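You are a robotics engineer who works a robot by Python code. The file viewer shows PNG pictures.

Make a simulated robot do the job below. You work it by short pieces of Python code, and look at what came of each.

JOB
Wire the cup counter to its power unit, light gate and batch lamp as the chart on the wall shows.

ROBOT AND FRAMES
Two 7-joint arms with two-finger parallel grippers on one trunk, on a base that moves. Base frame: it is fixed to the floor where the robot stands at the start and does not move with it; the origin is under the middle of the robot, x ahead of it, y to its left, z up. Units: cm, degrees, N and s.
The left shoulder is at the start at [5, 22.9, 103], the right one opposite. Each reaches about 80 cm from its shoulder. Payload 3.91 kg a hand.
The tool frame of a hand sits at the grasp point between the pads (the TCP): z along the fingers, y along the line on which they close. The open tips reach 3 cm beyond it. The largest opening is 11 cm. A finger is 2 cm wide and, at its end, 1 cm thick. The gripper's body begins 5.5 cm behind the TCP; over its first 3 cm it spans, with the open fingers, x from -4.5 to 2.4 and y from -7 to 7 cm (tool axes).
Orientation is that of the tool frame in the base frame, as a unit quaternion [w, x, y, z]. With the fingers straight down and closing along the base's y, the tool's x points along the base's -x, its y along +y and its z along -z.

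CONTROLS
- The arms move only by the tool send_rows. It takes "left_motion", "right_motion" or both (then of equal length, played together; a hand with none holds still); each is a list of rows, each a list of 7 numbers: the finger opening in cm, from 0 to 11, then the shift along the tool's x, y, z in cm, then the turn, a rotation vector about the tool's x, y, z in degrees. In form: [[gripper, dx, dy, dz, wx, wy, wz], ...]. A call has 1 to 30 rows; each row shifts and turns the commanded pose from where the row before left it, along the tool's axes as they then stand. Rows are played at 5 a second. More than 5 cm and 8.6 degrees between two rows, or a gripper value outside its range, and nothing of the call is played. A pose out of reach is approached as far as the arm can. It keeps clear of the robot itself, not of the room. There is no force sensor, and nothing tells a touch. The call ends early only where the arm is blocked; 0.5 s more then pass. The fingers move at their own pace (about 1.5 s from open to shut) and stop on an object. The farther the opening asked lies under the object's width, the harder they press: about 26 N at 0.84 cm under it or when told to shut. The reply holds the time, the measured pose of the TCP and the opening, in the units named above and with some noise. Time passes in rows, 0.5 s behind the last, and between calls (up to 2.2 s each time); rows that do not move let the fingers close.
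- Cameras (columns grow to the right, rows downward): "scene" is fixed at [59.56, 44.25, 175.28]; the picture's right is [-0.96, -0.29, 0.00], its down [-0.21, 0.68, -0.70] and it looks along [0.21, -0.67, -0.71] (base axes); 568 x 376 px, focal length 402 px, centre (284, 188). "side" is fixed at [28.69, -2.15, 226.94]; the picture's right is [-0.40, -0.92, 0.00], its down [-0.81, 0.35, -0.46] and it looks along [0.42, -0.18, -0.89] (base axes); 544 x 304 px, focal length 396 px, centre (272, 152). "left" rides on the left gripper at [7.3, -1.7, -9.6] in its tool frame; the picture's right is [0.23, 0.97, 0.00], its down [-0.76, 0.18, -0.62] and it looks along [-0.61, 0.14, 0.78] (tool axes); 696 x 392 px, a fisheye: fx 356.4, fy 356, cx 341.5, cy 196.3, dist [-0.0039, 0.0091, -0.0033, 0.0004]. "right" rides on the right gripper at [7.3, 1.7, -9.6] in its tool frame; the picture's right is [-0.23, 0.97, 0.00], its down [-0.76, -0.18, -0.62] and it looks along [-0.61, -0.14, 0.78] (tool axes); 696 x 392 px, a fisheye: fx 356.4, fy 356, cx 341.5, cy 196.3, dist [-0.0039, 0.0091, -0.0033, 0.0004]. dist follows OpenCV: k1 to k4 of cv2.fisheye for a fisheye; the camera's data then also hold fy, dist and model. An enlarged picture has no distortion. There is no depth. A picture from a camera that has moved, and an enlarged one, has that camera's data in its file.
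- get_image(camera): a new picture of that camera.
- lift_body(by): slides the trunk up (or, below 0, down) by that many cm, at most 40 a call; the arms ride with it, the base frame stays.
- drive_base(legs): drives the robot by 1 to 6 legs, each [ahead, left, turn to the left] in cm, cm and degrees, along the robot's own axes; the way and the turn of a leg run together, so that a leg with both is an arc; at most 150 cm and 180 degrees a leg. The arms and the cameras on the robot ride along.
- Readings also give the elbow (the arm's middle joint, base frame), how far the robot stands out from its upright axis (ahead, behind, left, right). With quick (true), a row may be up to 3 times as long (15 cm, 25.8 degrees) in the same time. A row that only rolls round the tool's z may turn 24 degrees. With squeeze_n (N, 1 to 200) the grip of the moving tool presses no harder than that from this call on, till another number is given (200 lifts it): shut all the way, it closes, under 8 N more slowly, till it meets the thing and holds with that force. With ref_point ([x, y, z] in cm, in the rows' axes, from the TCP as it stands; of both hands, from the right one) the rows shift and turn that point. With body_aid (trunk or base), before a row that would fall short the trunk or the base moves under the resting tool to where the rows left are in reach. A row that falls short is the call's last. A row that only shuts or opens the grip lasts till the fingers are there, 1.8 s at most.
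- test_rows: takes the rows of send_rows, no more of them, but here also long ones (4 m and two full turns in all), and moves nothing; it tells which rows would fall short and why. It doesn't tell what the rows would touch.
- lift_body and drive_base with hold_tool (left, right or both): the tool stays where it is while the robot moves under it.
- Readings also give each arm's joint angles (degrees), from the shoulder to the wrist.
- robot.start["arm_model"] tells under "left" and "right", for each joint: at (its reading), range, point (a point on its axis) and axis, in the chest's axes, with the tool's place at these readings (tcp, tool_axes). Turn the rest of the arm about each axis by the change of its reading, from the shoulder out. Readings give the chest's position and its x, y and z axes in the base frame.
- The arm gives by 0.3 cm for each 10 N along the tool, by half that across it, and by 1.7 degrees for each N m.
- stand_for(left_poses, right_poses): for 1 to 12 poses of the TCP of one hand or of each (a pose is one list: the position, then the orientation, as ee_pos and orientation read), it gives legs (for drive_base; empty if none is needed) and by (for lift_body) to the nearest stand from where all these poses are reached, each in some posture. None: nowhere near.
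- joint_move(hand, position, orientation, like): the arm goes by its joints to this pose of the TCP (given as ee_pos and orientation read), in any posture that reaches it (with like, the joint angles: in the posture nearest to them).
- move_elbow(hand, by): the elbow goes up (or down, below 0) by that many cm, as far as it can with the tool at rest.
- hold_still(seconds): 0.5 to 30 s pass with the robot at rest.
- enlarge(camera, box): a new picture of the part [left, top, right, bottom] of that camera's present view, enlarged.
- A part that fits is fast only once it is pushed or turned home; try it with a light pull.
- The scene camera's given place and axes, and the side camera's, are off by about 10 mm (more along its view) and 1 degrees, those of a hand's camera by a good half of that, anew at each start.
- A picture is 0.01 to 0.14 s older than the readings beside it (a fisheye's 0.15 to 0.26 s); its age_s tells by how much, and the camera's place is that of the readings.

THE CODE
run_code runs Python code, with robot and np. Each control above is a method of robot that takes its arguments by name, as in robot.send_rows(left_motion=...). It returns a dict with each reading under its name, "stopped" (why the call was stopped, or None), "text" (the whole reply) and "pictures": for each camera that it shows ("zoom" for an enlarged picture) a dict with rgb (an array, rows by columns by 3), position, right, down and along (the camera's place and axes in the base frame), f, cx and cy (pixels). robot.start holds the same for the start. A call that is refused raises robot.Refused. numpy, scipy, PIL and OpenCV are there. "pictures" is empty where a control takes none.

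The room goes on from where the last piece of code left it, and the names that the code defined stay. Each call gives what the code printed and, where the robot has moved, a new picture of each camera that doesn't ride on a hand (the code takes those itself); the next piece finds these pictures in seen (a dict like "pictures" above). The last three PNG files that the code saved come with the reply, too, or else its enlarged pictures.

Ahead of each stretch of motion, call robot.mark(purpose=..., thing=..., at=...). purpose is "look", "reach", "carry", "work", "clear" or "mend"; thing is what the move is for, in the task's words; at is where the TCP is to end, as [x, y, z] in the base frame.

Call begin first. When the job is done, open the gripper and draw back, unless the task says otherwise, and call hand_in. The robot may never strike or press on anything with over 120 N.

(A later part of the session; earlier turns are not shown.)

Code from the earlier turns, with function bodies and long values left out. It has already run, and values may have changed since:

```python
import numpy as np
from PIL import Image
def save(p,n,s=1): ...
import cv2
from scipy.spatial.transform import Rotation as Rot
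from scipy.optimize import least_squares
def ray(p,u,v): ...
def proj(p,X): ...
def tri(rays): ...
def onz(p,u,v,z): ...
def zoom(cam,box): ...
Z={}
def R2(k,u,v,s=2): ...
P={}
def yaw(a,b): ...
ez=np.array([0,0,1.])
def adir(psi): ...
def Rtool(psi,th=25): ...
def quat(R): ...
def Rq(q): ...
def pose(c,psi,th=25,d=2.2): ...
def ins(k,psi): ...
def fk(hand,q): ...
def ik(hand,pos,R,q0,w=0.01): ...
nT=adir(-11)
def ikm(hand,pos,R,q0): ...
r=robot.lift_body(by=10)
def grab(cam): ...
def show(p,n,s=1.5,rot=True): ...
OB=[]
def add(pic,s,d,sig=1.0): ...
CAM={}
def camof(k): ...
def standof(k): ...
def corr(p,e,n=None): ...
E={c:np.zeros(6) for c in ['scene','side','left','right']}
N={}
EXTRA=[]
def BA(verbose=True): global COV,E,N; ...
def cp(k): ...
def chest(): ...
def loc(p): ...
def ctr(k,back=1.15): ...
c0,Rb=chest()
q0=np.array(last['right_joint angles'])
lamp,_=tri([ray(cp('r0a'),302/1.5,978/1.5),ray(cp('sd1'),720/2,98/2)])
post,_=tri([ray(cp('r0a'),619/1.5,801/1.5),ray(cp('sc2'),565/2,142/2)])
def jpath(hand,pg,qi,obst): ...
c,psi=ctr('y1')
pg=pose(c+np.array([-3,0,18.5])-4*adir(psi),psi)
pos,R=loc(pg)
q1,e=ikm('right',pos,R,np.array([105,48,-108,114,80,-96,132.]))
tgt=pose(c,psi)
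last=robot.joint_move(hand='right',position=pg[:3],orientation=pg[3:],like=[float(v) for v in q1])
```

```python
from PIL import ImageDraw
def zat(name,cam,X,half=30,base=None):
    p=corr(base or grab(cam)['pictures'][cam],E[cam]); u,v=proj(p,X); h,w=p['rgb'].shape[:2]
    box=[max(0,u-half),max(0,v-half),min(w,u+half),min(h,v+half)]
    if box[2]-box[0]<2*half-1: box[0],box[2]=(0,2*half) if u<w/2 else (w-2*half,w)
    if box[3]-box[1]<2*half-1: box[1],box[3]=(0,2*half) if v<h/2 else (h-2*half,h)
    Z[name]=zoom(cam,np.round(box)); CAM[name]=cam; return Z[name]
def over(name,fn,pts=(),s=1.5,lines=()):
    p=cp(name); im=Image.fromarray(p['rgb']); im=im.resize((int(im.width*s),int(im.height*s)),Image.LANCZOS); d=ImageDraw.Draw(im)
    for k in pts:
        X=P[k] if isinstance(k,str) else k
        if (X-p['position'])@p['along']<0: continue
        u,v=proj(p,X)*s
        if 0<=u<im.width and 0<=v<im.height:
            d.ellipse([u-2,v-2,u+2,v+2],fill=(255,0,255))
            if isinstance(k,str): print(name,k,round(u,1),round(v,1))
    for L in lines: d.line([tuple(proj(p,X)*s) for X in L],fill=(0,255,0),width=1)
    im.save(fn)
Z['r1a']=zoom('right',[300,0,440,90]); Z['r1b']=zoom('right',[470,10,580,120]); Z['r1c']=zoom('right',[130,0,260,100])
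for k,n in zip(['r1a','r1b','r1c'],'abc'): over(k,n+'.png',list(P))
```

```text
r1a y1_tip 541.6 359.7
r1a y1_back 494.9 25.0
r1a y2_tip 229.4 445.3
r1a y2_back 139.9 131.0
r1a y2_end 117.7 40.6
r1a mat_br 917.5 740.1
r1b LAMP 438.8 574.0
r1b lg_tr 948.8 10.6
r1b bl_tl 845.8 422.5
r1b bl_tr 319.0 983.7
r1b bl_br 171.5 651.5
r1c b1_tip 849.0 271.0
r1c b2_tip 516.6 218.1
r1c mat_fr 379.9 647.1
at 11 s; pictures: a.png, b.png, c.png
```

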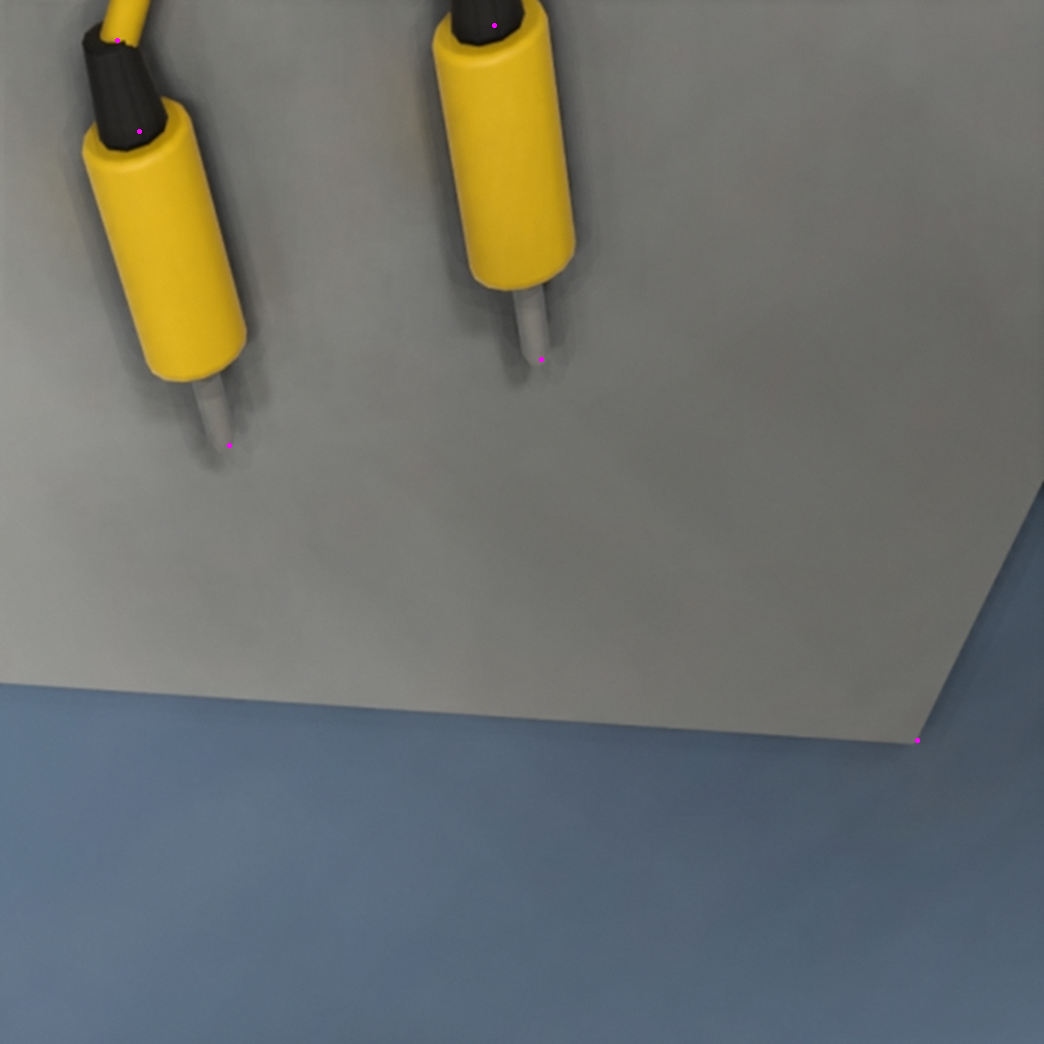

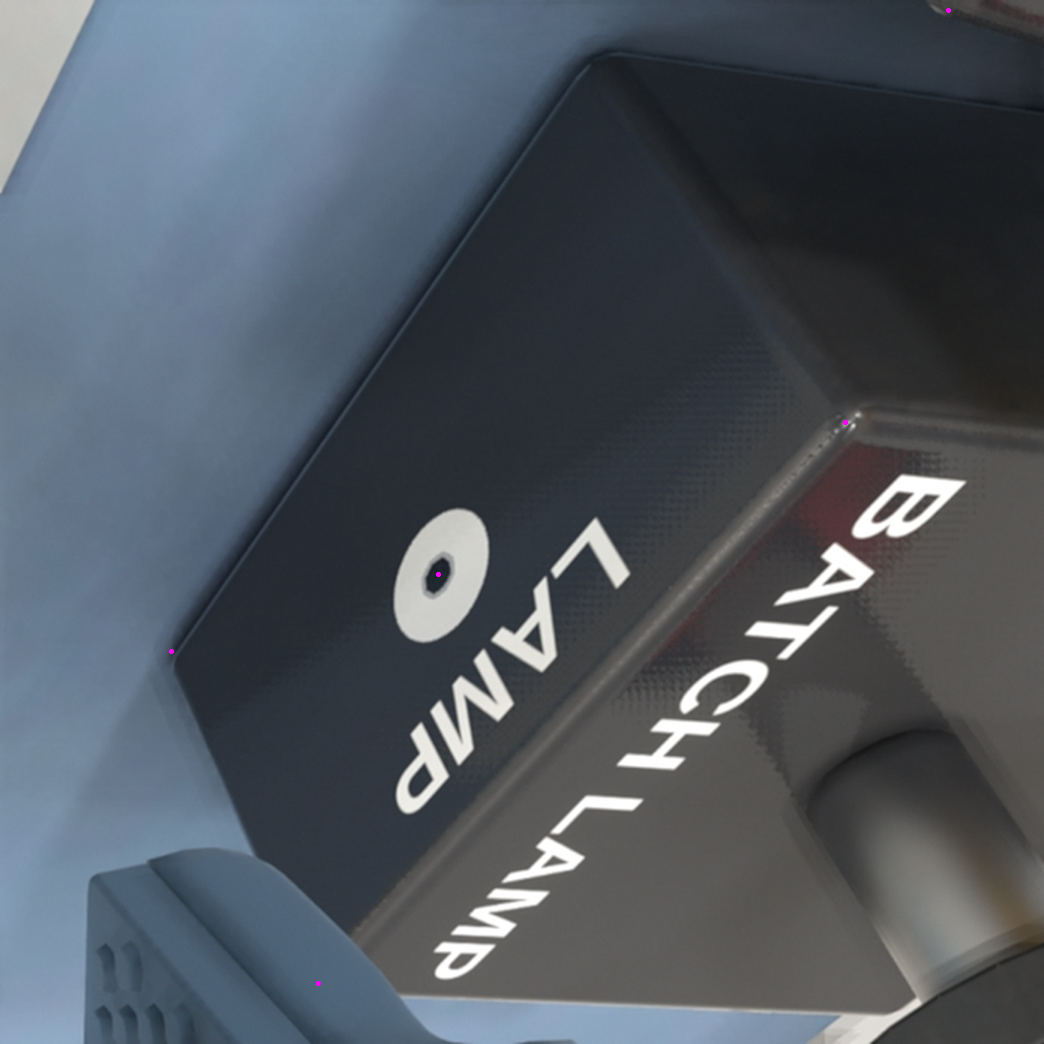

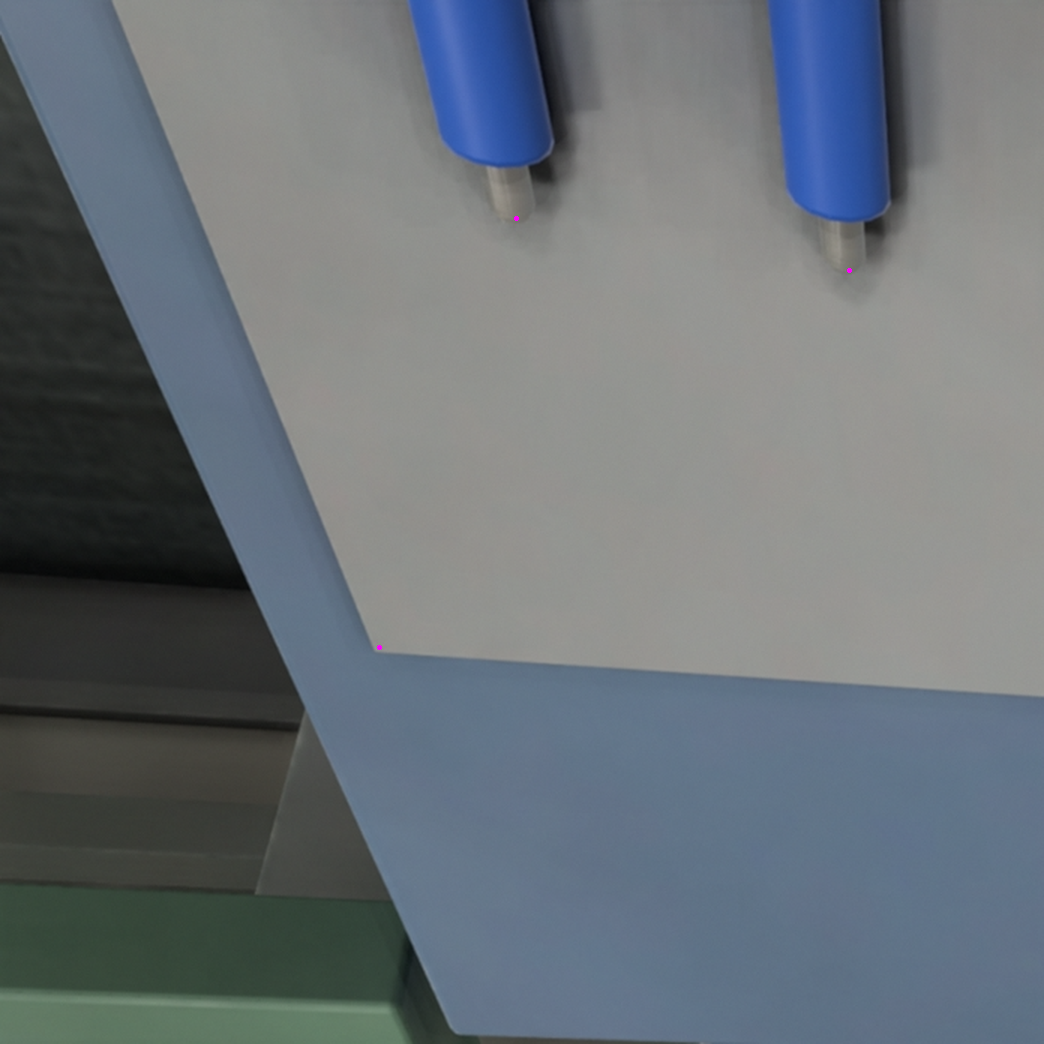

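```python
add('r1a',1.5,{'mat_br':(915,743)},.8); add('r1a',1.5,{'y1_tip':(537,364),'y2_tip':(223,450)},2)
add('r1b',1.5,{'LAMP':(440.5,575)},.8); add('r1b',1.5,{'bl_tl':(848,421)},3)
add('r1c',1.5,{'mat_fr':(375,652)},.8); add('r1c',1.5,{'b1_tip':(846,271),'b2_tip':(515,219)},2.5)
_=BA(False); print([ (k,P[k]) for k in ('mat_br','y1_tip','y1_end','LAMP')])
def tool(hand,r=None):
    r=r or last; return np.array(r[hand+'_ee_pos']),Rq(r[hand+'_orientation'])
MOUNT={}
def camC(p): 
    C=np.column_stack([p['right'],p['down'],p['along']]); U,_,Vt=np.linalg.svd(C); return U@Vt
for hand,ks,rs_ in (('right',['rs','r0','r1'],[robot.start,r,last]),('left',['ls','l0'],[robot.start,r])):
    for k,rr in zip(ks,rs_):
        t,R=tool(hand,rr); print(hand,R.T@(Z[k]['position']-t),np.round(R.T@camC(Z[k]),4).T.tolist())
t,R=tool('right')
def finger(t,R,w,s):
    return [t+R@np.array(v) for v in ([-1,s*w/2,-3],[-1,s*w/2,3],[1,s*w/2,3],[1,s*w/2,-3])]
Z['r1d']=zoom('right',[455,75,575,195]); Z['r1e']=zoom('right',[140,130,260,250])
over('r1d','a.png',lines=[finger(t,R,11.01,1)]); over('r1e','b.png',lines=[finger(t,R,11.01,-1)])
```

```text
rms 0.34330515615837925 bad []
scene [-0.38  0.12  0.64  0.34 -0.14  0.81] [0.37 0.39 0.43 0.16 0.16 0.17]
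side [-0.19 -0.41  0.8  -0.03  0.02 -0.38] [0.62 0.62 0.46 0.24 0.23 0.16]
left [ 0.06 -0.06 -0.32 -0.21 -0.76 -0.11] [0.2  0.28 0.24 0.21 0.16 0.15]
right [ 0.04 -0.12  0.04  0.07 -0.41 -0.11] [0.16 0.25 0.22 0.17 0.14 0.14]
[('mat_br', array([ 83.45, -59.69,  82.44])), ('y1_tip', array([ 77.24, -52.56,  83.05])), ('y1_end', array([ 76.36, -47.74,  83.  ])), ('LAMP', array([ 91.43, -54.82,  86.35]))]
right [ 7.21  1.83 -9.65] [[-0.2278, 0.9737, -0.0013], [-0.761, -0.1789, -0.6236], [-0.6074, -0.1411, 0.7817]]
right [ 7.3   1.62 -9.71] [[-0.2268, 0.974, 0.0003], [-0.7618, -0.1772, -0.6231], [-0.6068, -0.1415, 0.7822]]
right [ 7.33  1.5  -9.78] [[-0.2283, 0.9736, -0.0023], [-0.7609, -0.1799, -0.6234], [-0.6074, -0.1406, 0.7819]]
left [ 7.31 -1.7  -9.56] [[0.2293, 0.9734, 0.0006], [-0.7613, 0.1797, -0.623], [-0.6065, 0.1423, 0.7822]]
left [ 7.16 -1.63 -9.42] [[0.2279, 0.9737, 0.0027], [-0.7616, 0.18, -0.6226], [-0.6067, 0.1398, 0.7825]]
at 11 s; pictures: a.png, b.png
```

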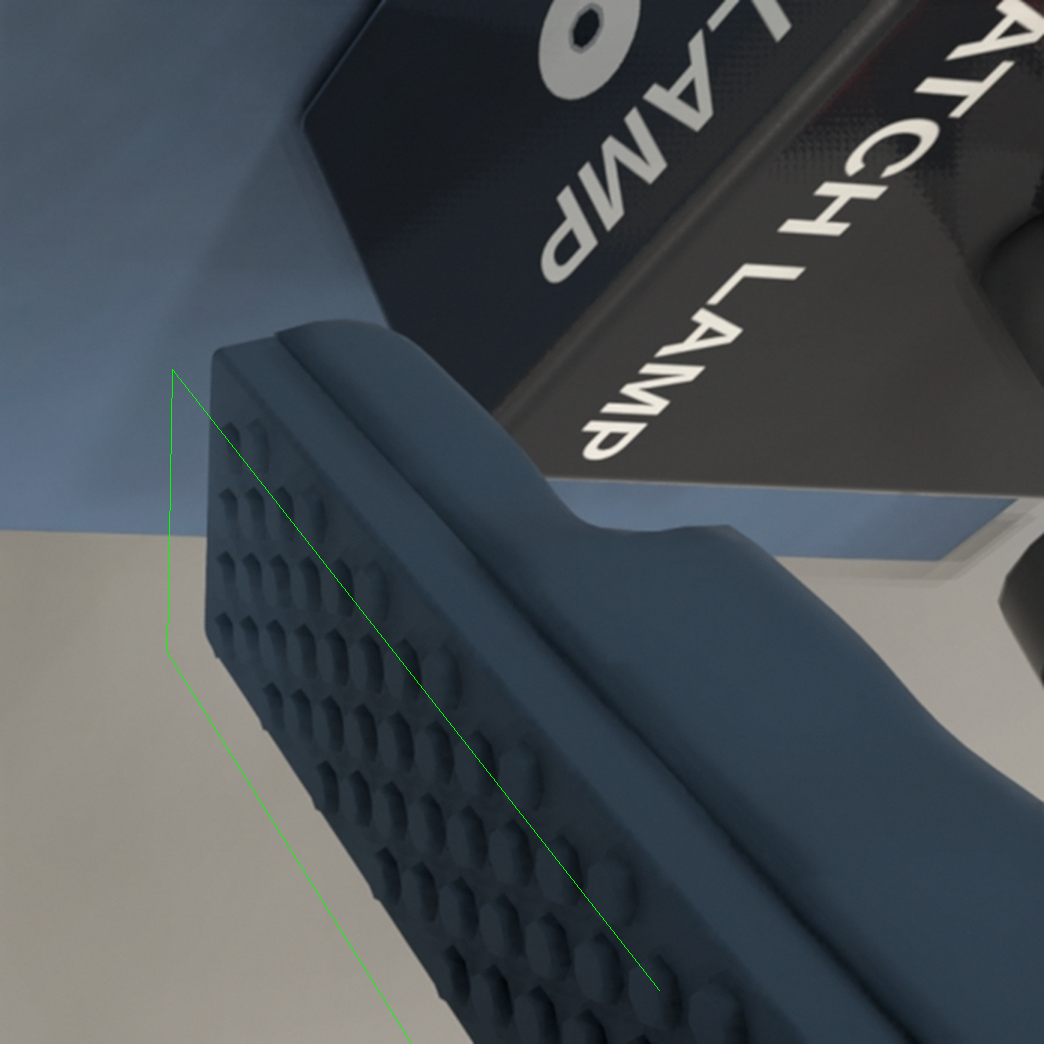

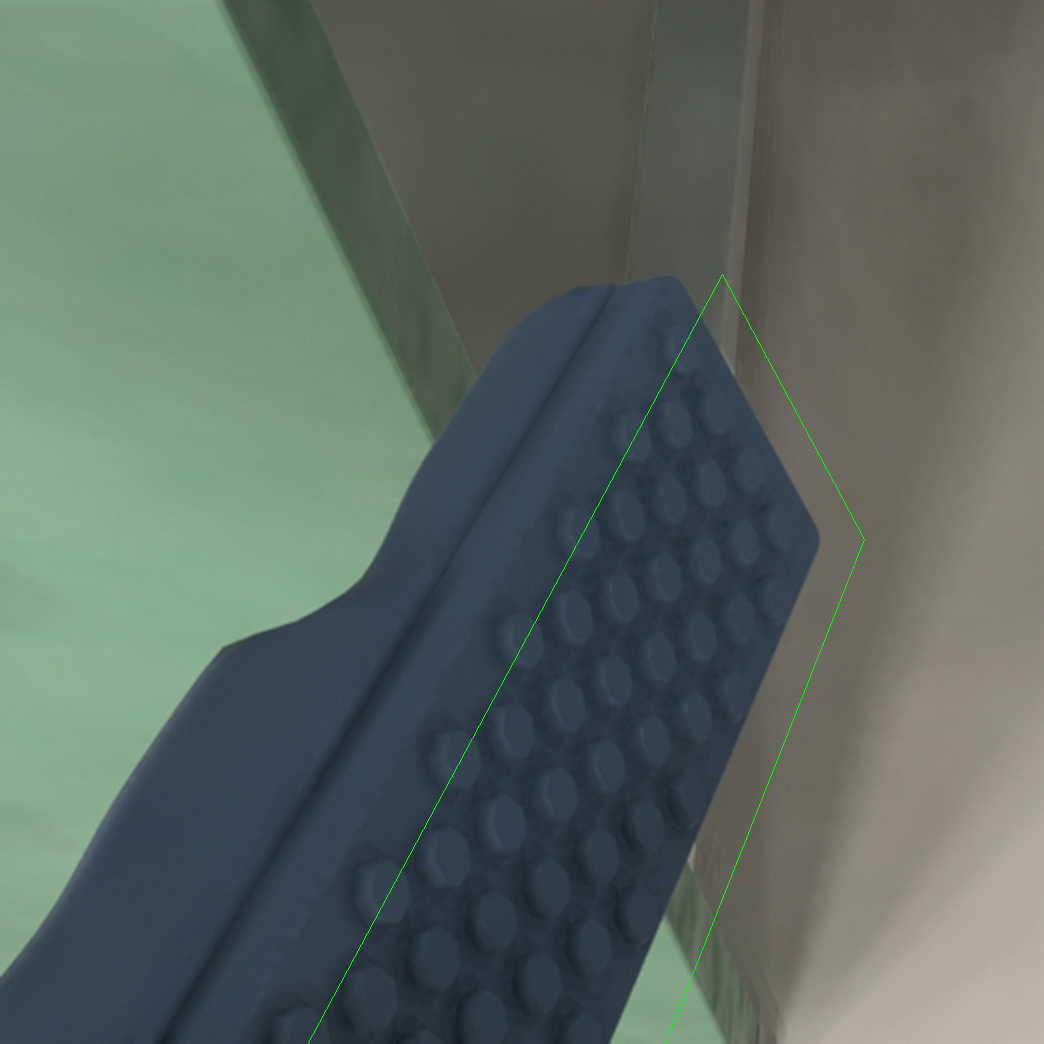

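```python
def mount(hand):
    s=1 if hand=='right' else -1
    m=np.array([7.3,1.7*s,-9.6]); al=-m/np.linalg.norm(m)
    C=np.array([[-0.2276*s,0.9738,0],[-0.7614,-0.178*s,-0.6234],[-0.6071,-0.1419*s,0.7819]]).T
    U,_,Vt=np.linalg.svd(C); return m,U@Vt
def toolcam(p,hand):
    m,Cm=mount(hand); R=camC(p)@Cm.T; return p['position']-R@m,R
def intool(k,e=None):
    hand=camof(k); m,Cm=mount(hand); q=dict(Z[k]); q['position']=m; q['right'],q['down'],q['along']=Cm.T
    return corr(q,E[hand] if e is None else e)
FING={'right':[('r1d',(1,1),(212,350)),('r1d',(-1,1),(205,640)),('r1e',(1,-1),(678,272)),('r1e',(-1,-1),(823,541))]}
for k,(sx,sy),(u,v) in FING['right']:
    o,d=ray(intool(k),u/1.5,v/1.5); print(k,sx,sy,'on z=3:',o+d*(3-o[2])/d[2],' on x:',o+d*(sx-o[0])/d[0])
print('tool from cam',toolcam(Z['r1'],'right')[0],'reading',last['right_ee_pos'],'cmd',np.round(pg[:3],2))
print('tool from cam',toolcam(Z['r0'],'right')[0],'reading',r['right_ee_pos'])
print({k:v for k,v in N.items()})
print(open('now.json').read()[:1500])
```

```text
r1d 1 1 on z=3: [1.13 5.86 3.  ]  on x: [1.   5.95 3.27]
r1d -1 1 on z=3: [-0.87  5.87  3.  ]  on x: [-1.    5.94  3.2 ]
r1e 1 -1 on z=3: [ 1.11 -5.47  3.  ]  on x: [ 1.   -5.6   3.22]
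r1e -1 -1 on z=3: [-0.89 -5.49  3.  ]  on x: [-1.   -5.59  3.16]
tool from cam [ 72.76 -45.02 103.59] reading [72.96, -45.08, 103.44] cmd [ 72.91 -45.02 103.49]
tool from cam [ 69.51 -47.34 131.17] reading [69.53, -47.27, 131.06]
{(np.float64(27.87), np.float64(0.88), np.float64(128.25)): array([ 0.  ,  0.  , -0.  , -0.01,  0.02,  0.01]), (np.float64(30.91), np.float64(-27.54), np.float64(130.69)): array([-0.01,  0.01, -0.  , -0.02, -0.05, -0.01]), (np.float64(62.68), np.float64(-44.27), np.float64(140.77)): array([ 0.02, -0.  , -0.01,  0.01,  0.06, -0.  ]), (np.float64(65.3), np.float64(-15.76), np.float64(138.01)): array([-0.  , -0.  , -0.  ,  0.01, -0.04, -0.01]), (np.float64(72.47), np.float64(-34.2), np.float64(109.18)): array([-0.  , -0.01,  0.01,  0.02, -0.02,  0.01])}
{"scene": "pics/035_scene", "side": "pics/035_side"}
at 11 s; pictures: none, as the robot has not moved
```

```python
def fing_con(e,n,pt):
    out=[]
    for hand,L in FING.items():
        X=[]
        for k,(sx,sy),(u,v) in L:
            o,d=ray(intool(k,e[hand]),u/1.5,v/1.5); X.append(o+d*(3-o[2])/d[2])
        X=np.array(X); sy=np.array([l[1][1] for l in L])
        out+= [X[:,1].mean()/.03,X[:,0].mean()/.08,(X[sy>0,0].mean()-X[sy<0,0].mean())/.04]
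    return np.array(out)
EXTRA[:]=[fing_con]
_=BA(False); print([ (k,P[k]) for k in ('mat_br','y1_tip','y1_end','LAMP')])
TH=20
CMD={'right':(np.array(pg[:3]),Rq(pg[3:]))}; GRIP={'right':11.,'left':11.}
def Ktool(th=TH,back=2.4,up=.53):
    t=np.radians(th); return np.array([1,0,3.])+back*np.array([-np.cos(t),0,np.sin(t)])+up*np.array([-np.sin(t),0,-np.cos(t)])
def at(K,psi,kt=None,th=TH):
    R=Rtool(psi,th); return np.array(K)-R@(Ktool() if kt is None else kt),R
from scipy.interpolate import PchipInterpolator
from scipy.spatial.transform import Slerp
def mkrows(hand,wps,g=None,v=3.0,w=7.0,nmin=1,ease=True):
    p0,R0=CMD[hand]; ps=[p0]+[np.array(a[0],float) for a in wps]; Rs=Rot.from_matrix([R0]+[a[1] for a in wps])
    cost=[max(np.linalg.norm(ps[i+1]-ps[i])/v,np.degrees((Rs[i].inv()*Rs[i+1]).magnitude())/w,1e-3) for i in range(len(wps))]
    s=np.r_[0,np.cumsum(cost)]; fp=PchipInterpolator(s,np.array(ps)); fr=Slerp(s,Rs)
    n=max(nmin,int(np.ceil(s[-1]+(1.5 if ease else 0))))
    while True:
        sp=np.minimum(1,np.minimum(np.arange(n)+1,n-np.arange(n))/2.5) if ease else np.ones(n)
        ss=np.minimum(np.cumsum(sp)/sp.sum()*s[-1],s[-1]); rows=[]; p,R=p0,R0
        for i,x in enumerate(ss):
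            p2=fp(x); R2_=fr(x).as_matrix()
            gg=GRIP[hand] if g is None else g
            rows.append([float(gg)]+[float(a) for a in R.T@(p2-p)]+[float(a) for a in np.degrees(Rot.from_matrix(R.T@R2_).as_rotvec())]); p,R=p2,R2_
        A=np.array(rows)
        if np.linalg.norm(A[:,1:4],axis=1).max()<4.8 and np.linalg.norm(A[:,4:],axis=1).max()<8.4: return rows,(p,R)
        n+=1
def go(hand,wps,g=None,test=False,tail=0,**k):
    global last
    kw={a:k.pop(a) for a in ('squeeze_n',) if a in k}
    rows,end=mkrows(hand,wps,g,**k); rows+= [[rows[-1][0],0,0,0,0,0,0]]*tail
    if test: print(len(rows),robot.test_rows(**{hand+'_motion':rows})['text']); return
    last=robot.send_rows(**{hand+'_motion':rows},**kw); CMD[hand]=end; GRIP[hand]=rows[-1][0]; rep(hand,len(rows))
def rep(hand,n=0):
    t,R=tool(hand); p,Rc=CMD[hand]
    print(n,'rows t',last['t'],'stopped',last['stopped'],'cmd',p,'err',t-p,'rot',np.degrees(Rot.from_matrix(Rc.T@R).as_rotvec()),'grip',last[hand+'_grip_width'],'\n  q',last[hand+'_joint angles'],'el',last[hand+'_elbow'],'chest',last['chest position'])
    if last['stopped']: print(last['text'])
def grip(hand,g,**kw):
    global last
    last=robot.send_rows(**{hand+'_motion':[[g,0,0,0,0,0,0]]},**kw); GRIP[hand]=g; rep(hand,1)
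def look(name,hand):
    Z[name]=grab(hand)['pictures'][hand]; CAM[name]=hand; t,R=toolcam(Z[name],hand); p,Rc=CMD[hand]
    print('cam-tool err',t-p,np.degrees(Rot.from_matrix(Rc.T@R).as_rotvec())); return Z[name]
def front(k,pin):
    a=P[k+'_tip']-P[k+'_end']; a[2]=0; a/=np.linalg.norm(a); K=P[k+'_tip']-pin*a; return K,np.degrees(np.arctan2(a[1],a[0]))
K,psi=front('y1',1.3); print(K,psi)
pre=at(K+3.5*ez-0.8*adir(psi),psi)
go('right',[pre],g=3.2,test=True)
go('right',[pre],g=3.2,v=2.6)
b=look('r2','right'); over('r2','a.png',['y1_tip','y1_end','y2_tip'])
zat('r2a','right',K-adir(psi),60,b); over('r2a','b.png',list(P))
```

```text
rms 0.348773508010055 bad []
scene [-0.39  0.01  0.79  0.33 -0.07  0.82] [0.35 0.35 0.41 0.16 0.15 0.14]
side [-0.01 -0.55  0.9  -0.09  0.02 -0.33] [0.61 0.62 0.45 0.23 0.23 0.13]
left [-0.09 -0.1  -0.36 -0.19 -0.75 -0.05] [0.17 0.23 0.19 0.2  0.15 0.13]
right [-0.12  0.03  0.15  0.23 -0.41 -0.06] [0.05 0.08 0.16 0.14 0.13 0.11]
[('mat_br', array([ 83.31, -59.77,  82.48])), ('y1_tip', array([ 77.12, -52.65,  83.1 ])), ('y1_end', array([ 76.25, -47.84,  83.04])), ('LAMP', array([ 91.28, -54.91,  86.4 ]))]
[ 76.89 -51.38  83.1 ] -79.78877909634399
7 every row is in reach
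8 rows t 13.0 stopped None cmd [ 76.3  -48.14  89.23] err [-0.05 -0.07 -0.19] rot [ 0.08 -0.34 -0.1 ] grip 3.24 
  q [107.5, 48.7, -123.4, 110.6, 77.7, -80.2, 131.0] el [54.76, -60.6, 117.98] chest [37.6, -11.37, 112.78]
cam-tool err [-0.08 -0.09 -0.07] [ 0.05 -0.53  0.01]
r2 y1_tip 535.6 210.2
r2 y1_end 504.0 105.4
r2 y2_tip 432.4 232.7
r2a y1_tip 590.8 793.3
r2a y1_back 457.6 338.0
r2a y1_end 419.7 194.9
r2a y2_tip 35.4 913.2
at 13 s; pictures: scene, side, a.png, b.png
```

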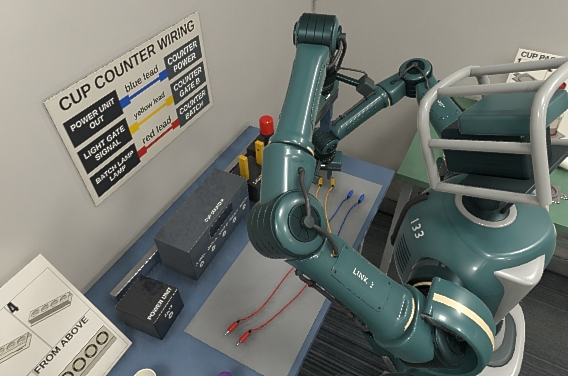

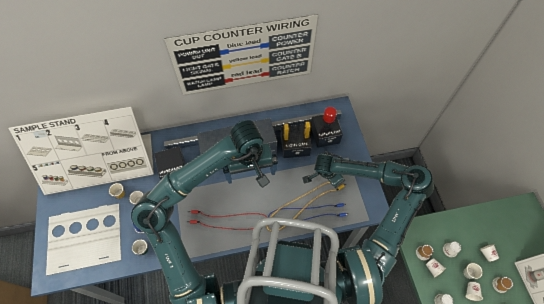

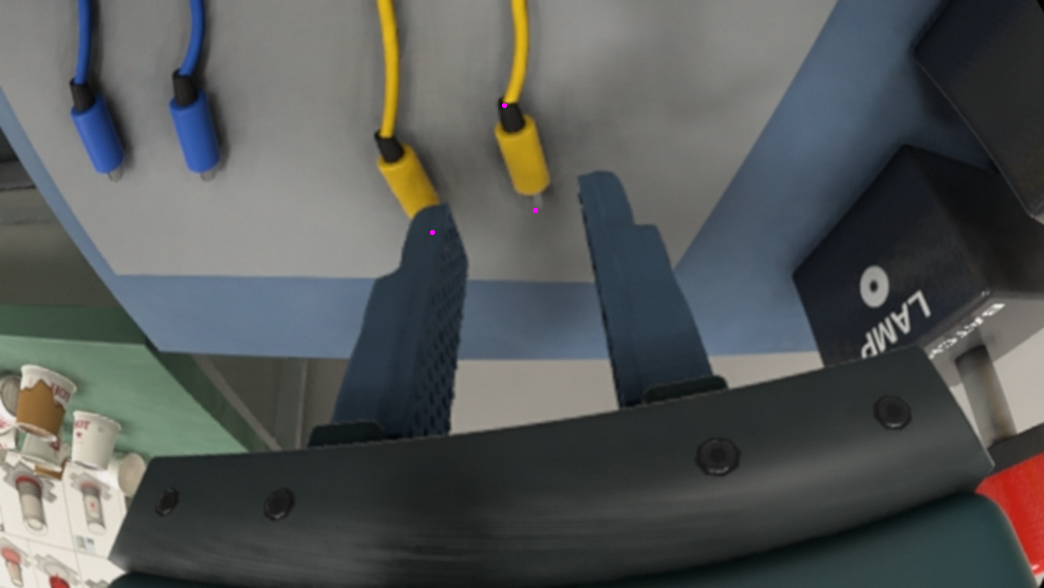

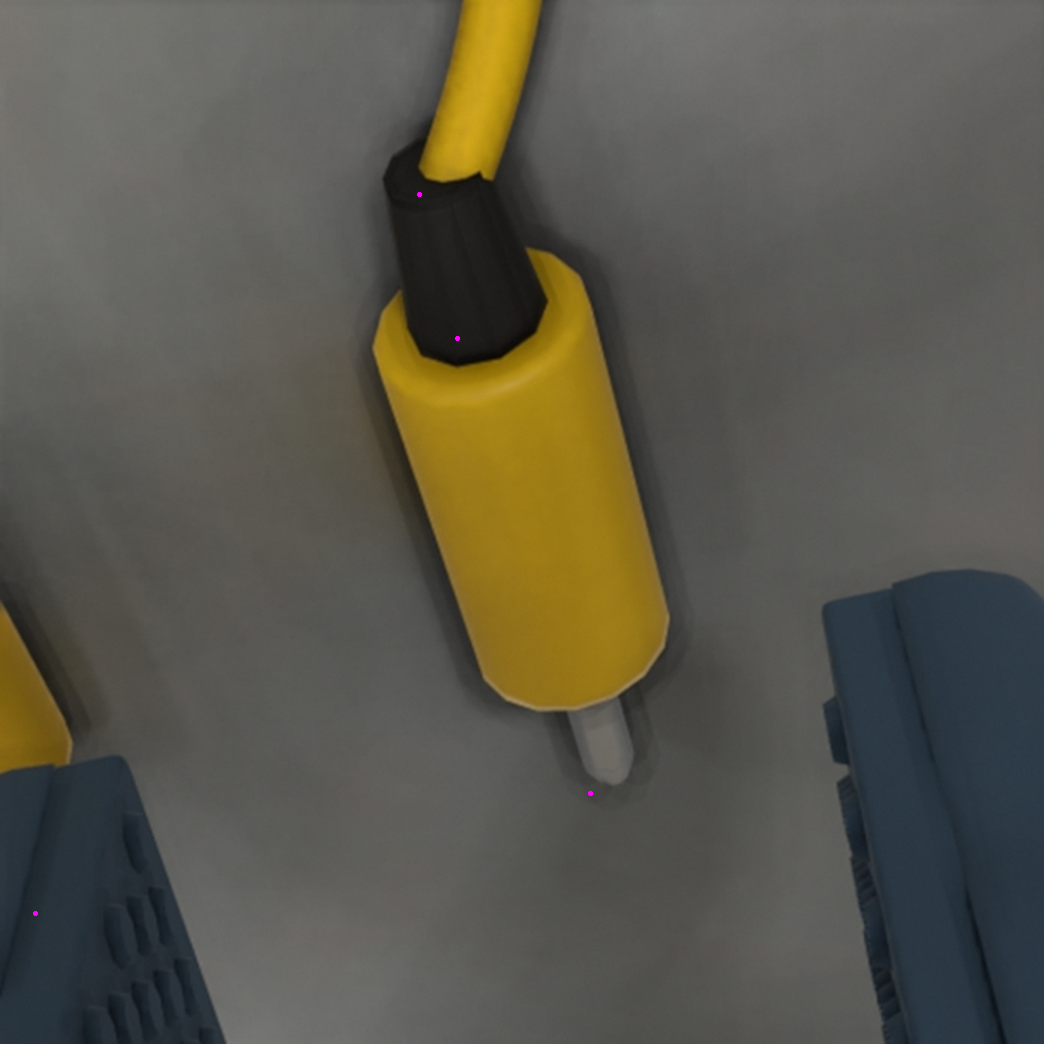

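```python
from scipy import ndimage as ndi
PSI={'OUT':-5.7,'SIGNAL':-17.3,'LAMP':-10.4}; PSI.update({k:-8.9 for k in('POWER','GATEA','GATEB','FAULT','BATCH')})
def contour(field,mask):
    cs,_=cv2.findContours(mask.astype(np.uint8),cv2.RETR_EXTERNAL,cv2.CHAIN_APPROX_NONE); c=max(cs,key=len)[:,0,:].astype(float)
    gy,gx=np.gradient(field); out=[]
    for _ in range(2):
        f=ndi.map_coordinates(field,c[:,::-1].T,order=1); g=np.c_[ndi.map_coordinates(gx,c[:,::-1].T,order=1),ndi.map_coordinates(gy,c[:,::-1].T,order=1)]
        st=-(f/np.maximum((g**2).sum(1),1e-9))[:,None]*g; c=c+np.clip(st,-1,1)
    h,w=mask.shape; ok=(c[:,0]>1.5)&(c[:,1]>1.5)&(c[:,0]<w-2.5)&(c[:,1]<h-2.5)
    return c[ok]+.5
def rays(p,uv):
    d=np.c_[(uv[:,0]-p['cx'])/p['f'],(uv[:,1]-p['cy'])/p['f'],np.ones(len(uv))]@camC(p).T
    return d/np.linalg.norm(d,axis=1)[:,None]
def projs(p,X):
    c=(np.array(X)-p['position'])@camC(p); return np.c_[p['cx']+p['f']*c[:,0]/c[:,2],p['cy']+p['f']*c[:,1]/c[:,2]]
RINGR=0.85
def ring(name,key,p=None,fixr=False,quiet=False):
    p=p or cp(name); a=adir(PSI[key]); l=adir(PSI[key]+90); C=P[key]; tt=np.linspace(0,2*np.pi,40)
    poly=lambda r: projs(p,C+r*(np.outer(np.cos(tt),l)+np.outer(np.sin(tt),ez)))
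    g=ndi.gaussian_filter(Z[name]['rgb'].astype(float).min(2),.7)
    def pm(r): 
        m=np.zeros(g.shape,np.uint8); cv2.fillPoly(m,[np.round(poly(r)).astype(np.int32)],1); return m>0
    roi=pm(1.25); hi=np.percentile(g[pm(.75)],80); lo=np.percentile(g[roi&~pm(1.0)],40); th=(hi+lo)/2
    lab,n=ndi.label((g>th)&roi); cnt=np.bincount(lab[pm(.7)],minlength=n+1); cnt[0]=0
    uv=contour(g-th,lab==cnt.argmax()); d=rays(p,uv); X=p['position']+d*(((C-p['position'])@a)/(d@a))[:,None]; q=np.c_[(X-C)@l,(X-C)@ez]
    best=None; rng=np.random.default_rng(0)
    for _ in range(200):
        s=q[rng.choice(len(q),3,replace=False)]
        try: c=np.linalg.solve(2*(s[1:]-s[0]),(s[1:]**2).sum(1)-(s[0]**2).sum())
        except Exception: continue
        r_=np.linalg.norm(s[0]-c)
        if abs(r_-RINGR)>.12: continue
        inl=np.abs(np.linalg.norm(q-c,axis=1)-r_)<.03
        if best is None or inl.sum()>best[0].sum(): best=(inl,c,r_)
    inl,c,r_=best
    s=least_squares(lambda x:np.linalg.norm(q[inl]-x[:2],axis=1)-(RINGR if fixr else x[2]),[*c,r_]).x
    X=C+s[0]*l+s[1]*ez
    if not quiet: print(name,key,'left %.3f up %.3f r %.3f inl %.2f'%(*s,inl.mean()))
    return X,projs(p,[X])[0],s[2]
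def addring(name,key,sig=.5):
    X,uv,r_=ring(name,key); OB[:]=[o for o in OB if not(o[0]==key and o[1]==name)]; OB.append((key,name,uv[0],uv[1],sig))
for o in list(OB):
    if o[0].isupper(): addring(o[1],o[0],.5)
zat('r2b','right',P['LAMP'],35,b); addring('r2b','LAMP',1.)
zat('r2c','right',P['mat_fr'],30,b); zat('r2d','right',(P['b1_back']+P['b2_tip'])/2,65,b)
over('r2b','a.png',list(P),1); over('r2c','b.png',list(P),1); over('r2d','c.png',list(P),1)
```

```text
sc1 OUT left 0.018 up 0.014 r 0.865 inl 1.00
sd2 OUT left -0.035 up 0.017 r 0.878 inl 1.00
sc1 POWER left -0.017 up -0.023 r 0.869 inl 1.00
sd2 POWER left -0.031 up 0.000 r 0.866 inl 1.00
sc1 GATEA left -0.016 up -0.025 r 0.868 inl 1.00
sd2 GATEA left -0.029 up 0.004 r 0.867 inl 1.00
sc1 GATEB left -0.015 up -0.035 r 0.868 inl 0.97
sd2 GATEB left -0.029 up -0.005 r 0.866 inl 0.96
sc2 FAULT left -0.019 up -0.044 r 0.875 inl 0.89
sd1 FAULT left -0.019 up -0.007 r 0.867 inl 0.92
sc2 BATCH left -0.046 up -0.066 r 0.863 inl 0.86
sd1 BATCH left -0.027 up -0.047 r 0.866 inl 0.92
sc2 SIGNAL left -0.055 up -0.002 r 0.879 inl 0.82
sd1 SIGNAL left -0.023 up 0.025 r 0.875 inl 0.90
sc2 LAMP left -0.074 up -0.067 r 0.892 inl 0.77
sd1 LAMP left -0.006 up -0.047 r 0.910 inl 0.79
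r0a SIGNAL left -0.020 up 0.051 r 0.881 inl 1.00
r0a LAMP left -0.008 up 0.005 r 0.878 inl 1.00
r0b OUT left -0.044 up 0.029 r 0.907 inl 0.90
r0b POWER left -0.022 up 0.036 r 0.890 inl 0.94
r0b GATEA left -0.017 up 0.035 r 0.883 inl 0.94
r0b GATEB left -0.014 up 0.031 r 0.882 inl 0.93
r0b FAULT left -0.019 up 0.023 r 0.879 inl 1.00
r0c SIGNAL left -0.011 up 0.073 r 0.879 inl 1.00
l0a BATCH left 0.019 up 0.047 r 0.851 inl 1.00
l0a FAULT left 0.028 up 0.051 r 0.852 inl 1.00
l0a GATEB left 0.019 up 0.045 r 0.853 inl 1.00
l0a GATEA left 0.019 up 0.047 r 0.851 inl 1.00
l0a POWER left 0.013 up 0.041 r 0.850 inl 1.00
l0b POWER left 0.002 up 0.027 r 0.852 inl 1.00
l0b OUT left -0.022 up 0.008 r 0.851 inl 1.00
l0c LAMP left 0.024 up 0.059 r 0.865 inl 1.00
r1b LAMP left -0.008 up 0.020 r 0.872 inl 1.00
r2b LAMP left 0.159 up 0.022 r 0.862 inl 1.00
r2b LAMP 318.1 352.5
r2c mat_fr 378.9 354.3
r2d b1_tip 604.8 495.9
r2d b1_back 526.8 320.8
r2d b1_end 498.9 255.7
r2d b2_tip 348.5 473.8
r2d b2_back 203.1 282.4
r2d b2_end 151.8 210.7
r2d mat_fr 364.4 674.5
at 13 s; pictures: a.png, b.png, c.png
```

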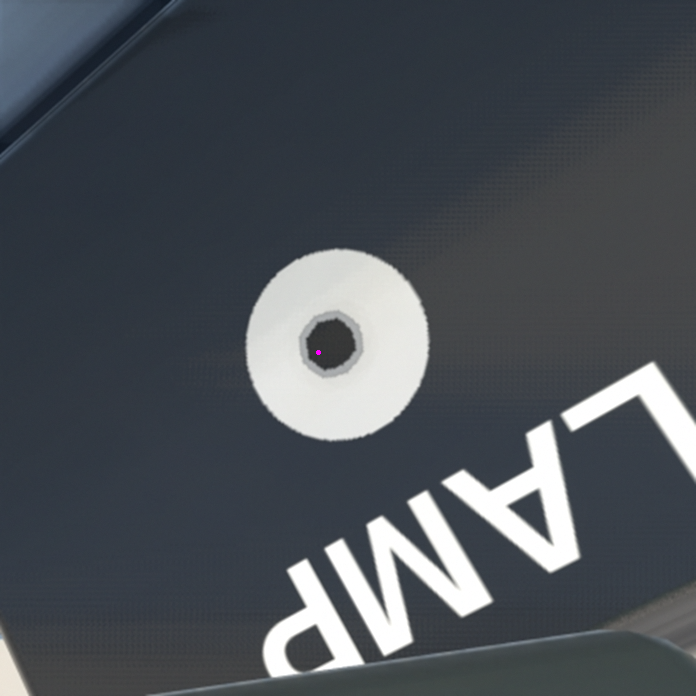

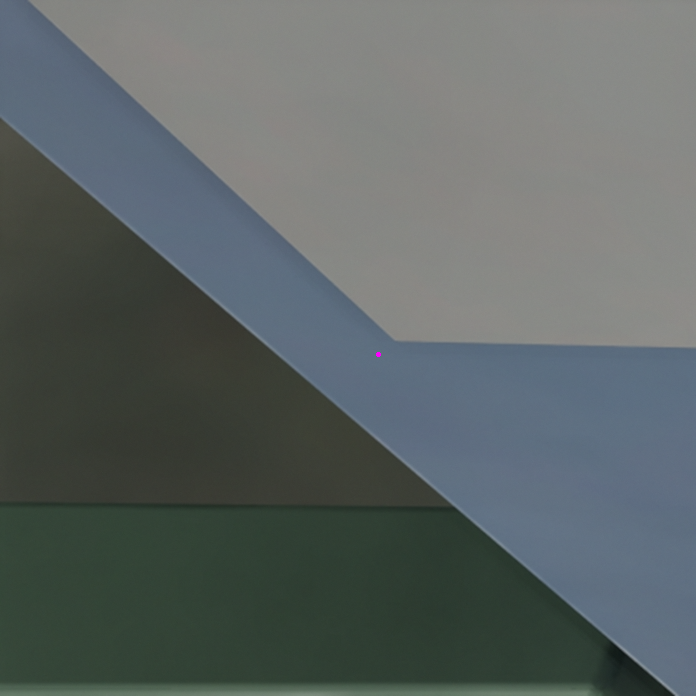

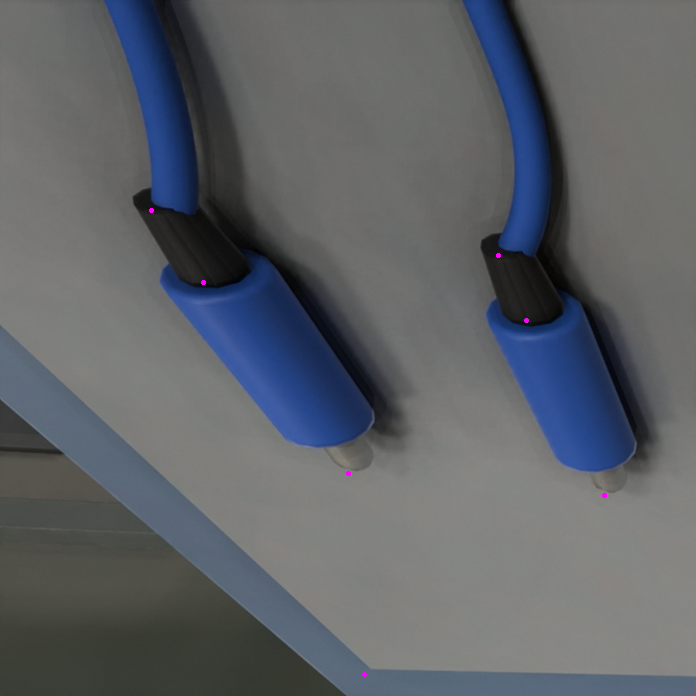

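```python
add('r2c',1,{'mat_fr':(395,341)},1.2); add('r2d',1,{'b1_tip':(612,489),'b2_tip':(359,467)},2.5); add('r2a',1.5,{'y1_tip':(610,778),'y1_back':(477,320),'y1_end':(438,173)},4)
SN=np.array([.07,.07,.07,.09,.09,.09])
import inspect
def BA(verbose=False):
    global E,N
    names=sorted({o[0] for o in OB}); cams=list(E); pics=sorted({o[1] for o in OB})
    stands=sorted({standof(k) for k in pics if camof(k) in('left','right')})
    for k in names:
        if k not in P: P[k]=tri([ray(cp(o[1]),o[2],o[3]) for o in OB if o[0]==k])[0]
    x0=np.concatenate([E[c] for c in cams]+[N.get(s,np.zeros(6)) for s in stands]+[P[k] for k in names])
    def un(x):
        e={c:x[6*i:6*i+6] for i,c in enumerate(cams)}; o=6*len(cams)
        n={s:x[o+6*i:o+6*i+6] for i,s in enumerate(stands)}; o+=6*len(stands)
        return e,n,{k:x[o+3*i:o+3*i+3] for i,k in enumerate(names)}
    st={k:standof(k) for k in pics}; C0={k:camC(Z[k]) for k in pics}; ix={k:i for i,k in enumerate(pics)}; ni={k:i for i,k in enumerate(names)}
    oi=np.array([ix[o[1]] for o in OB]); op=np.array([ni[o[0]] for o in OB]); uv=np.array([o[2:4] for o in OB]); sg=np.array([o[4] for o in OB])
    CC=np.array([C0[k] for k in pics]); PP=np.array([Z[k]['position'] for k in pics]); F=np.array([[Z[k]['f'],Z[k].get('fy',Z[k]['f']),Z[k]['cx'],Z[k]['cy'],Z[k].get('model')=='fisheye'] for k in pics],float)[oi]; kd=Z['rs']['dist']
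    def f(x):
        e,n,pt=un(x); ee=np.array([e[camof(k)]+n.get(st[k],0) for k in pics])
        C2=CC@Rot.from_rotvec(np.radians(ee[:,3:])).as_matrix(); pos=PP+np.einsum('nij,nj->ni',CC,ee[:,:3])
        X=x[-3*len(names):].reshape(-1,3)[op]; c=np.einsum('nij,ni->nj',C2[oi],X-pos[oi]); rr=np.hypot(c[:,0],c[:,1]); t=np.arctan2(rr,c[:,2])
        s_=np.where(F[:,4]>0,t*(1+kd[0]*t**2+kd[1]*t**4+kd[2]*t**6+kd[3]*t**8)/rr,1/c[:,2])
        r=[((F[:,2:4]+F[:,:2]*c[:,:2]*s_[:,None]-uv)/sg[:,None]).ravel()]
        for c in cams: r.append(e[c]/(np.array([1,1,1.5,.8,.8,.8]) if c in('scene','side') else np.array([.4,.4,.5,.5,.5,.5])))
        for s in stands: r.append(n[s]/SN)
        zs=[pt[k][2] for k in ('mat_bl','mat_br','mat_fr')]; r.append((zs-np.mean(zs))/.03)
        zs=[pt[k][2] for k in ('POWER','GATEA','GATEB','FAULT','BATCH')]; r.append((zs-np.mean(zs))/.01)
        for g in EXTRA: r.append(np.atleast_1d(g(e,n,pt)))
        return np.concatenate(r)
    s=least_squares(f,x0,loss='soft_l1',f_scale=2.5,max_nfev=20); e,n,pt=un(s.x)
    E={c:e[c].copy() for c in cams}; N={k:v.copy() for k,v in n.items()}; P.update({k:v.copy() for k,v in pt.items()})
    sdv=un(np.sqrt(np.diag(np.linalg.pinv(s.jac.T@s.jac)))); res=s.fun[:2*len(OB)].reshape(-1,2)
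    print('rms %.2f'%np.sqrt((res**2).mean()),'bad',[(o[0],o[1],np.round(r,1).tolist()) for o,r in zip(OB,res) if np.abs(r).max()>3])
    for c in ('left','right'): print(c,E[c],sdv[0][c])
    if verbose:
        for k in names:
            if k.isupper() or k[:3]=='mat': print(k,P[k],sdv[2][k])
        for k,v in N.items(): print([float(a) for a in k],v)
BA(True)
from scipy.spatial import ConvexHull
def colfield(rgb,col):
    a=ndi.gaussian_filter(rgb.astype(float),(.7,.7,0)); r_,g_,b_=a[...,0],a[...,1],a[...,2]; mx=a.max(2)+25
    return {'y':(np.minimum(r_,g_)-b_)/mx-.27,'r':(r_-np.maximum(g_,b_))/mx-.27,'b':(b_-r_)/mx-.42}[col]
def axis(psi,pitch): return adir(psi)*np.cos(np.radians(pitch))+ez*np.sin(np.radians(pitch))
def bodypts(K,a,r_,L,up=ez):
    l=np.cross(up,a); l/=np.linalg.norm(l); u=np.cross(a,l); tt=np.linspace(0,2*np.pi,48,endpoint=False); c=np.outer(np.cos(tt),l)+np.outer(np.sin(tt),u)
    return np.vstack([K+c*(r_-.06),K-.06*a+c*r_,K-(L-.06)*a+c*r_,K-L*a+c*(r_-.06)])
def hulld(uvm,uv):
    eq=ConvexHull(uvm).equations; return (uv@eq[:,:2].T+eq[:,2]).max(1)
def plugcont(name,col,p,K,a,r_,L):
    fld=colfield(Z[name]['rgb'],col); m=np.zeros(fld.shape,np.uint8); uvm=projs(p,bodypts(K,a,r_,L)); cv2.fillConvexPoly(m,np.round(uvm[ConvexHull(uvm).vertices]).astype(np.int32),1)
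    lab,n=ndi.label(fld>0); cnt=np.bincount(lab[m>0],minlength=n+1); cnt[0]=0
    uv=contour(fld,lab==cnt.argmax()); h=ConvexHull(uv).equations; d=(uv@h[:,:2].T+h[:,2]).max(1)
    return uv[d>-1.2]
def plugfit(names,col,K,psi,r_=.63,L=2.7,free=(0,1,2,3),pitch=0):
    ps=[cp(n) for n in names]; uvs=[plugcont(n,col,p,K,adir(psi),r_,L) for n,p in zip(names,ps)]; x0=np.r_[K,psi,pitch,r_,L]; free=list(free)
    def f(y):
        x=x0.copy(); x[free]=y; B=bodypts(x[:3],axis(x[3],x[4]),x[5],x[6])
        return np.concatenate([hulld(projs(p,B),uv)*((x[:3]-p['position'])@p['along'])/p['f']/.01 for p,uv in zip(ps,uvs)])
    s=least_squares(f,x0[free],loss='soft_l1'); s=least_squares(f,s.x,loss='cauchy'); x=x0.copy(); x[free]=s.x; print(names,np.round(x,3).tolist(),'med',np.round(np.median(np.abs(s.fun))*.01,3)); return x
K,psi=front('y1',1.3)
x=plugfit(['r2a','r1a','r0c','l0c','sc4','sd4'],'y',K,psi,free=(0,1,2,3,5,6)); print(np.linalg.norm(P['y1_tip']-x[:3]))
x=plugfit(['r2a'],'y',x[:3],x[3],x[5],x[6],free=(0,1,3))
K2,psi2=front('b1',.8); x2=plugfit(['r2d','sc4','sd4','r0c'],'b',K2,psi2,free=(0,1,2,3,5,6)); print(np.linalg.norm(P['b1_tip']-x2[:3]))
K2,psi2=front('r1',1.3); x2=plugfit(['l0b','sc3','sd3'],'r',K2,psi2,free=(0,1,2,3,5,6)); print(np.linalg.norm(P['r1_tip']-x2[:3]))
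```

```text
rms 0.30 bad []
left [-0.13 -0.12 -0.39 -0.22 -0.66 -0.04] [0.17 0.22 0.2  0.19 0.15 0.14]
right [-0.12  0.05  0.16  0.27 -0.42 -0.07] [0.05 0.08 0.16 0.13 0.13 0.11]
BATCH [ 95.66 -29.93  86.35] [0.11 0.16 0.16]
FAULT [ 96.54 -24.39  86.35] [0.11 0.16 0.16]
GATEA [ 98.28 -13.31  86.35] [0.13 0.18 0.16]
GATEB [ 97.41 -18.84  86.35] [0.12 0.17 0.16]
LAMP [ 91.35 -54.91  86.37] [0.08 0.12 0.15]
OUT [100.09   7.63  86.36] [0.18 0.23 0.17]
POWER [99.15 -7.77 86.35] [0.14 0.2  0.16]
SIGNAL [ 91.7  -40.59  86.35] [0.09 0.13 0.16]
mat_bl [96.83  8.89 82.39] [0.18 0.23 0.16]
mat_br [ 83.38 -59.79  82.38] [0.08 0.12 0.15]
mat_fr [ 56.95 -54.56  82.38] [0.09 0.1  0.15]
[27.87, 0.88, 128.25] [ 0.02  0.   -0.   -0.01  0.03  0.  ]
[30.91, -27.54, 130.69] [-0.02  0.01 -0.01 -0.02 -0.03 -0.01]
[62.68, -44.27, 140.77] [ 0.05 -0.01 -0.03  0.01  0.07 -0.01]
[65.3, -15.76, 138.01] [-0.02 -0.01 -0.    0.   -0.05 -0.  ]
[72.47, -34.2, 109.18] [ 0.05 -0.04  0.03  0.04  0.02  0.04]
[76.1, -37.89, 95.59] [-0.04  0.03  0.01 -0.01 -0.05 -0.02]
['r2a', 'r1a', 'r0c', 'l0c', 'sc4', 'sd4'] [76.962, -51.413, 82.916, -79.078, 0.0, 0.624, 2.639] med 0.01
1.2676176469347753
['r2a'] [76.966, -51.418, 82.916, -79.083, 0.0, 0.624, 2.639] med 0.004
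['r2d', 'sc4', 'sd4', 'r0c'] [66.097, -48.397, 82.973, -104.242, 0.0, 0.582, 2.638] med 0.008
0.8770364656543428
['l0b', 'sc3', 'sd3'] [86.223, 6.065, 83.034, 66.008, 0.0, 0.623, 2.613] med 0.005
1.3390037330132813
at 13 s; pictures: none, as the robot has not moved
```

```python
PR,PL=.625,2.635
K=np.array([76.964,-51.415,83.04]); psi=-79.1
p,R=at(K,psi); p=p+np.array([.05,.07,0])
go('right',[(p,R)],v=1.6)
b=look('r3','right'); zat('r3a','right',K-adir(psi),55,b)
x=plugfit(['r3a'],'y',x[:3],psi,PR,PL,free=(0,1,2,3))
t,R=toolcam(b,'right'); print('K in tool',R.T@(x[:3]-t),'plan',Ktool())
over('r3a','a.png',['y1_tip'])
```

```text
4 rows t 14.3 stopped None cmd [ 76.54 -48.9   85.67] err [ 0.05 -0.03 -0.03] rot [0.22 0.14 0.23] grip 3.24 
  q [102.9, 48.3, -124.3, 107.8, 74.3, -76.4, 130.6] el [54.95, -60.24, 116.73] chest [37.6, -11.37, 112.78]
cam-tool err [ 0.02 -0.12  0.01] [0.24 0.12 0.18]
['r3a'] [77.021, -51.473, 82.917, -79.038, 0.0, 0.625, 2.635] med 0.004
K in tool [-1.41  0.01  3.45] plan [-1.44  0.    3.32]
r3a y1_tip 602.8 804.4
at 14 s; pictures: scene, side, a.png
```

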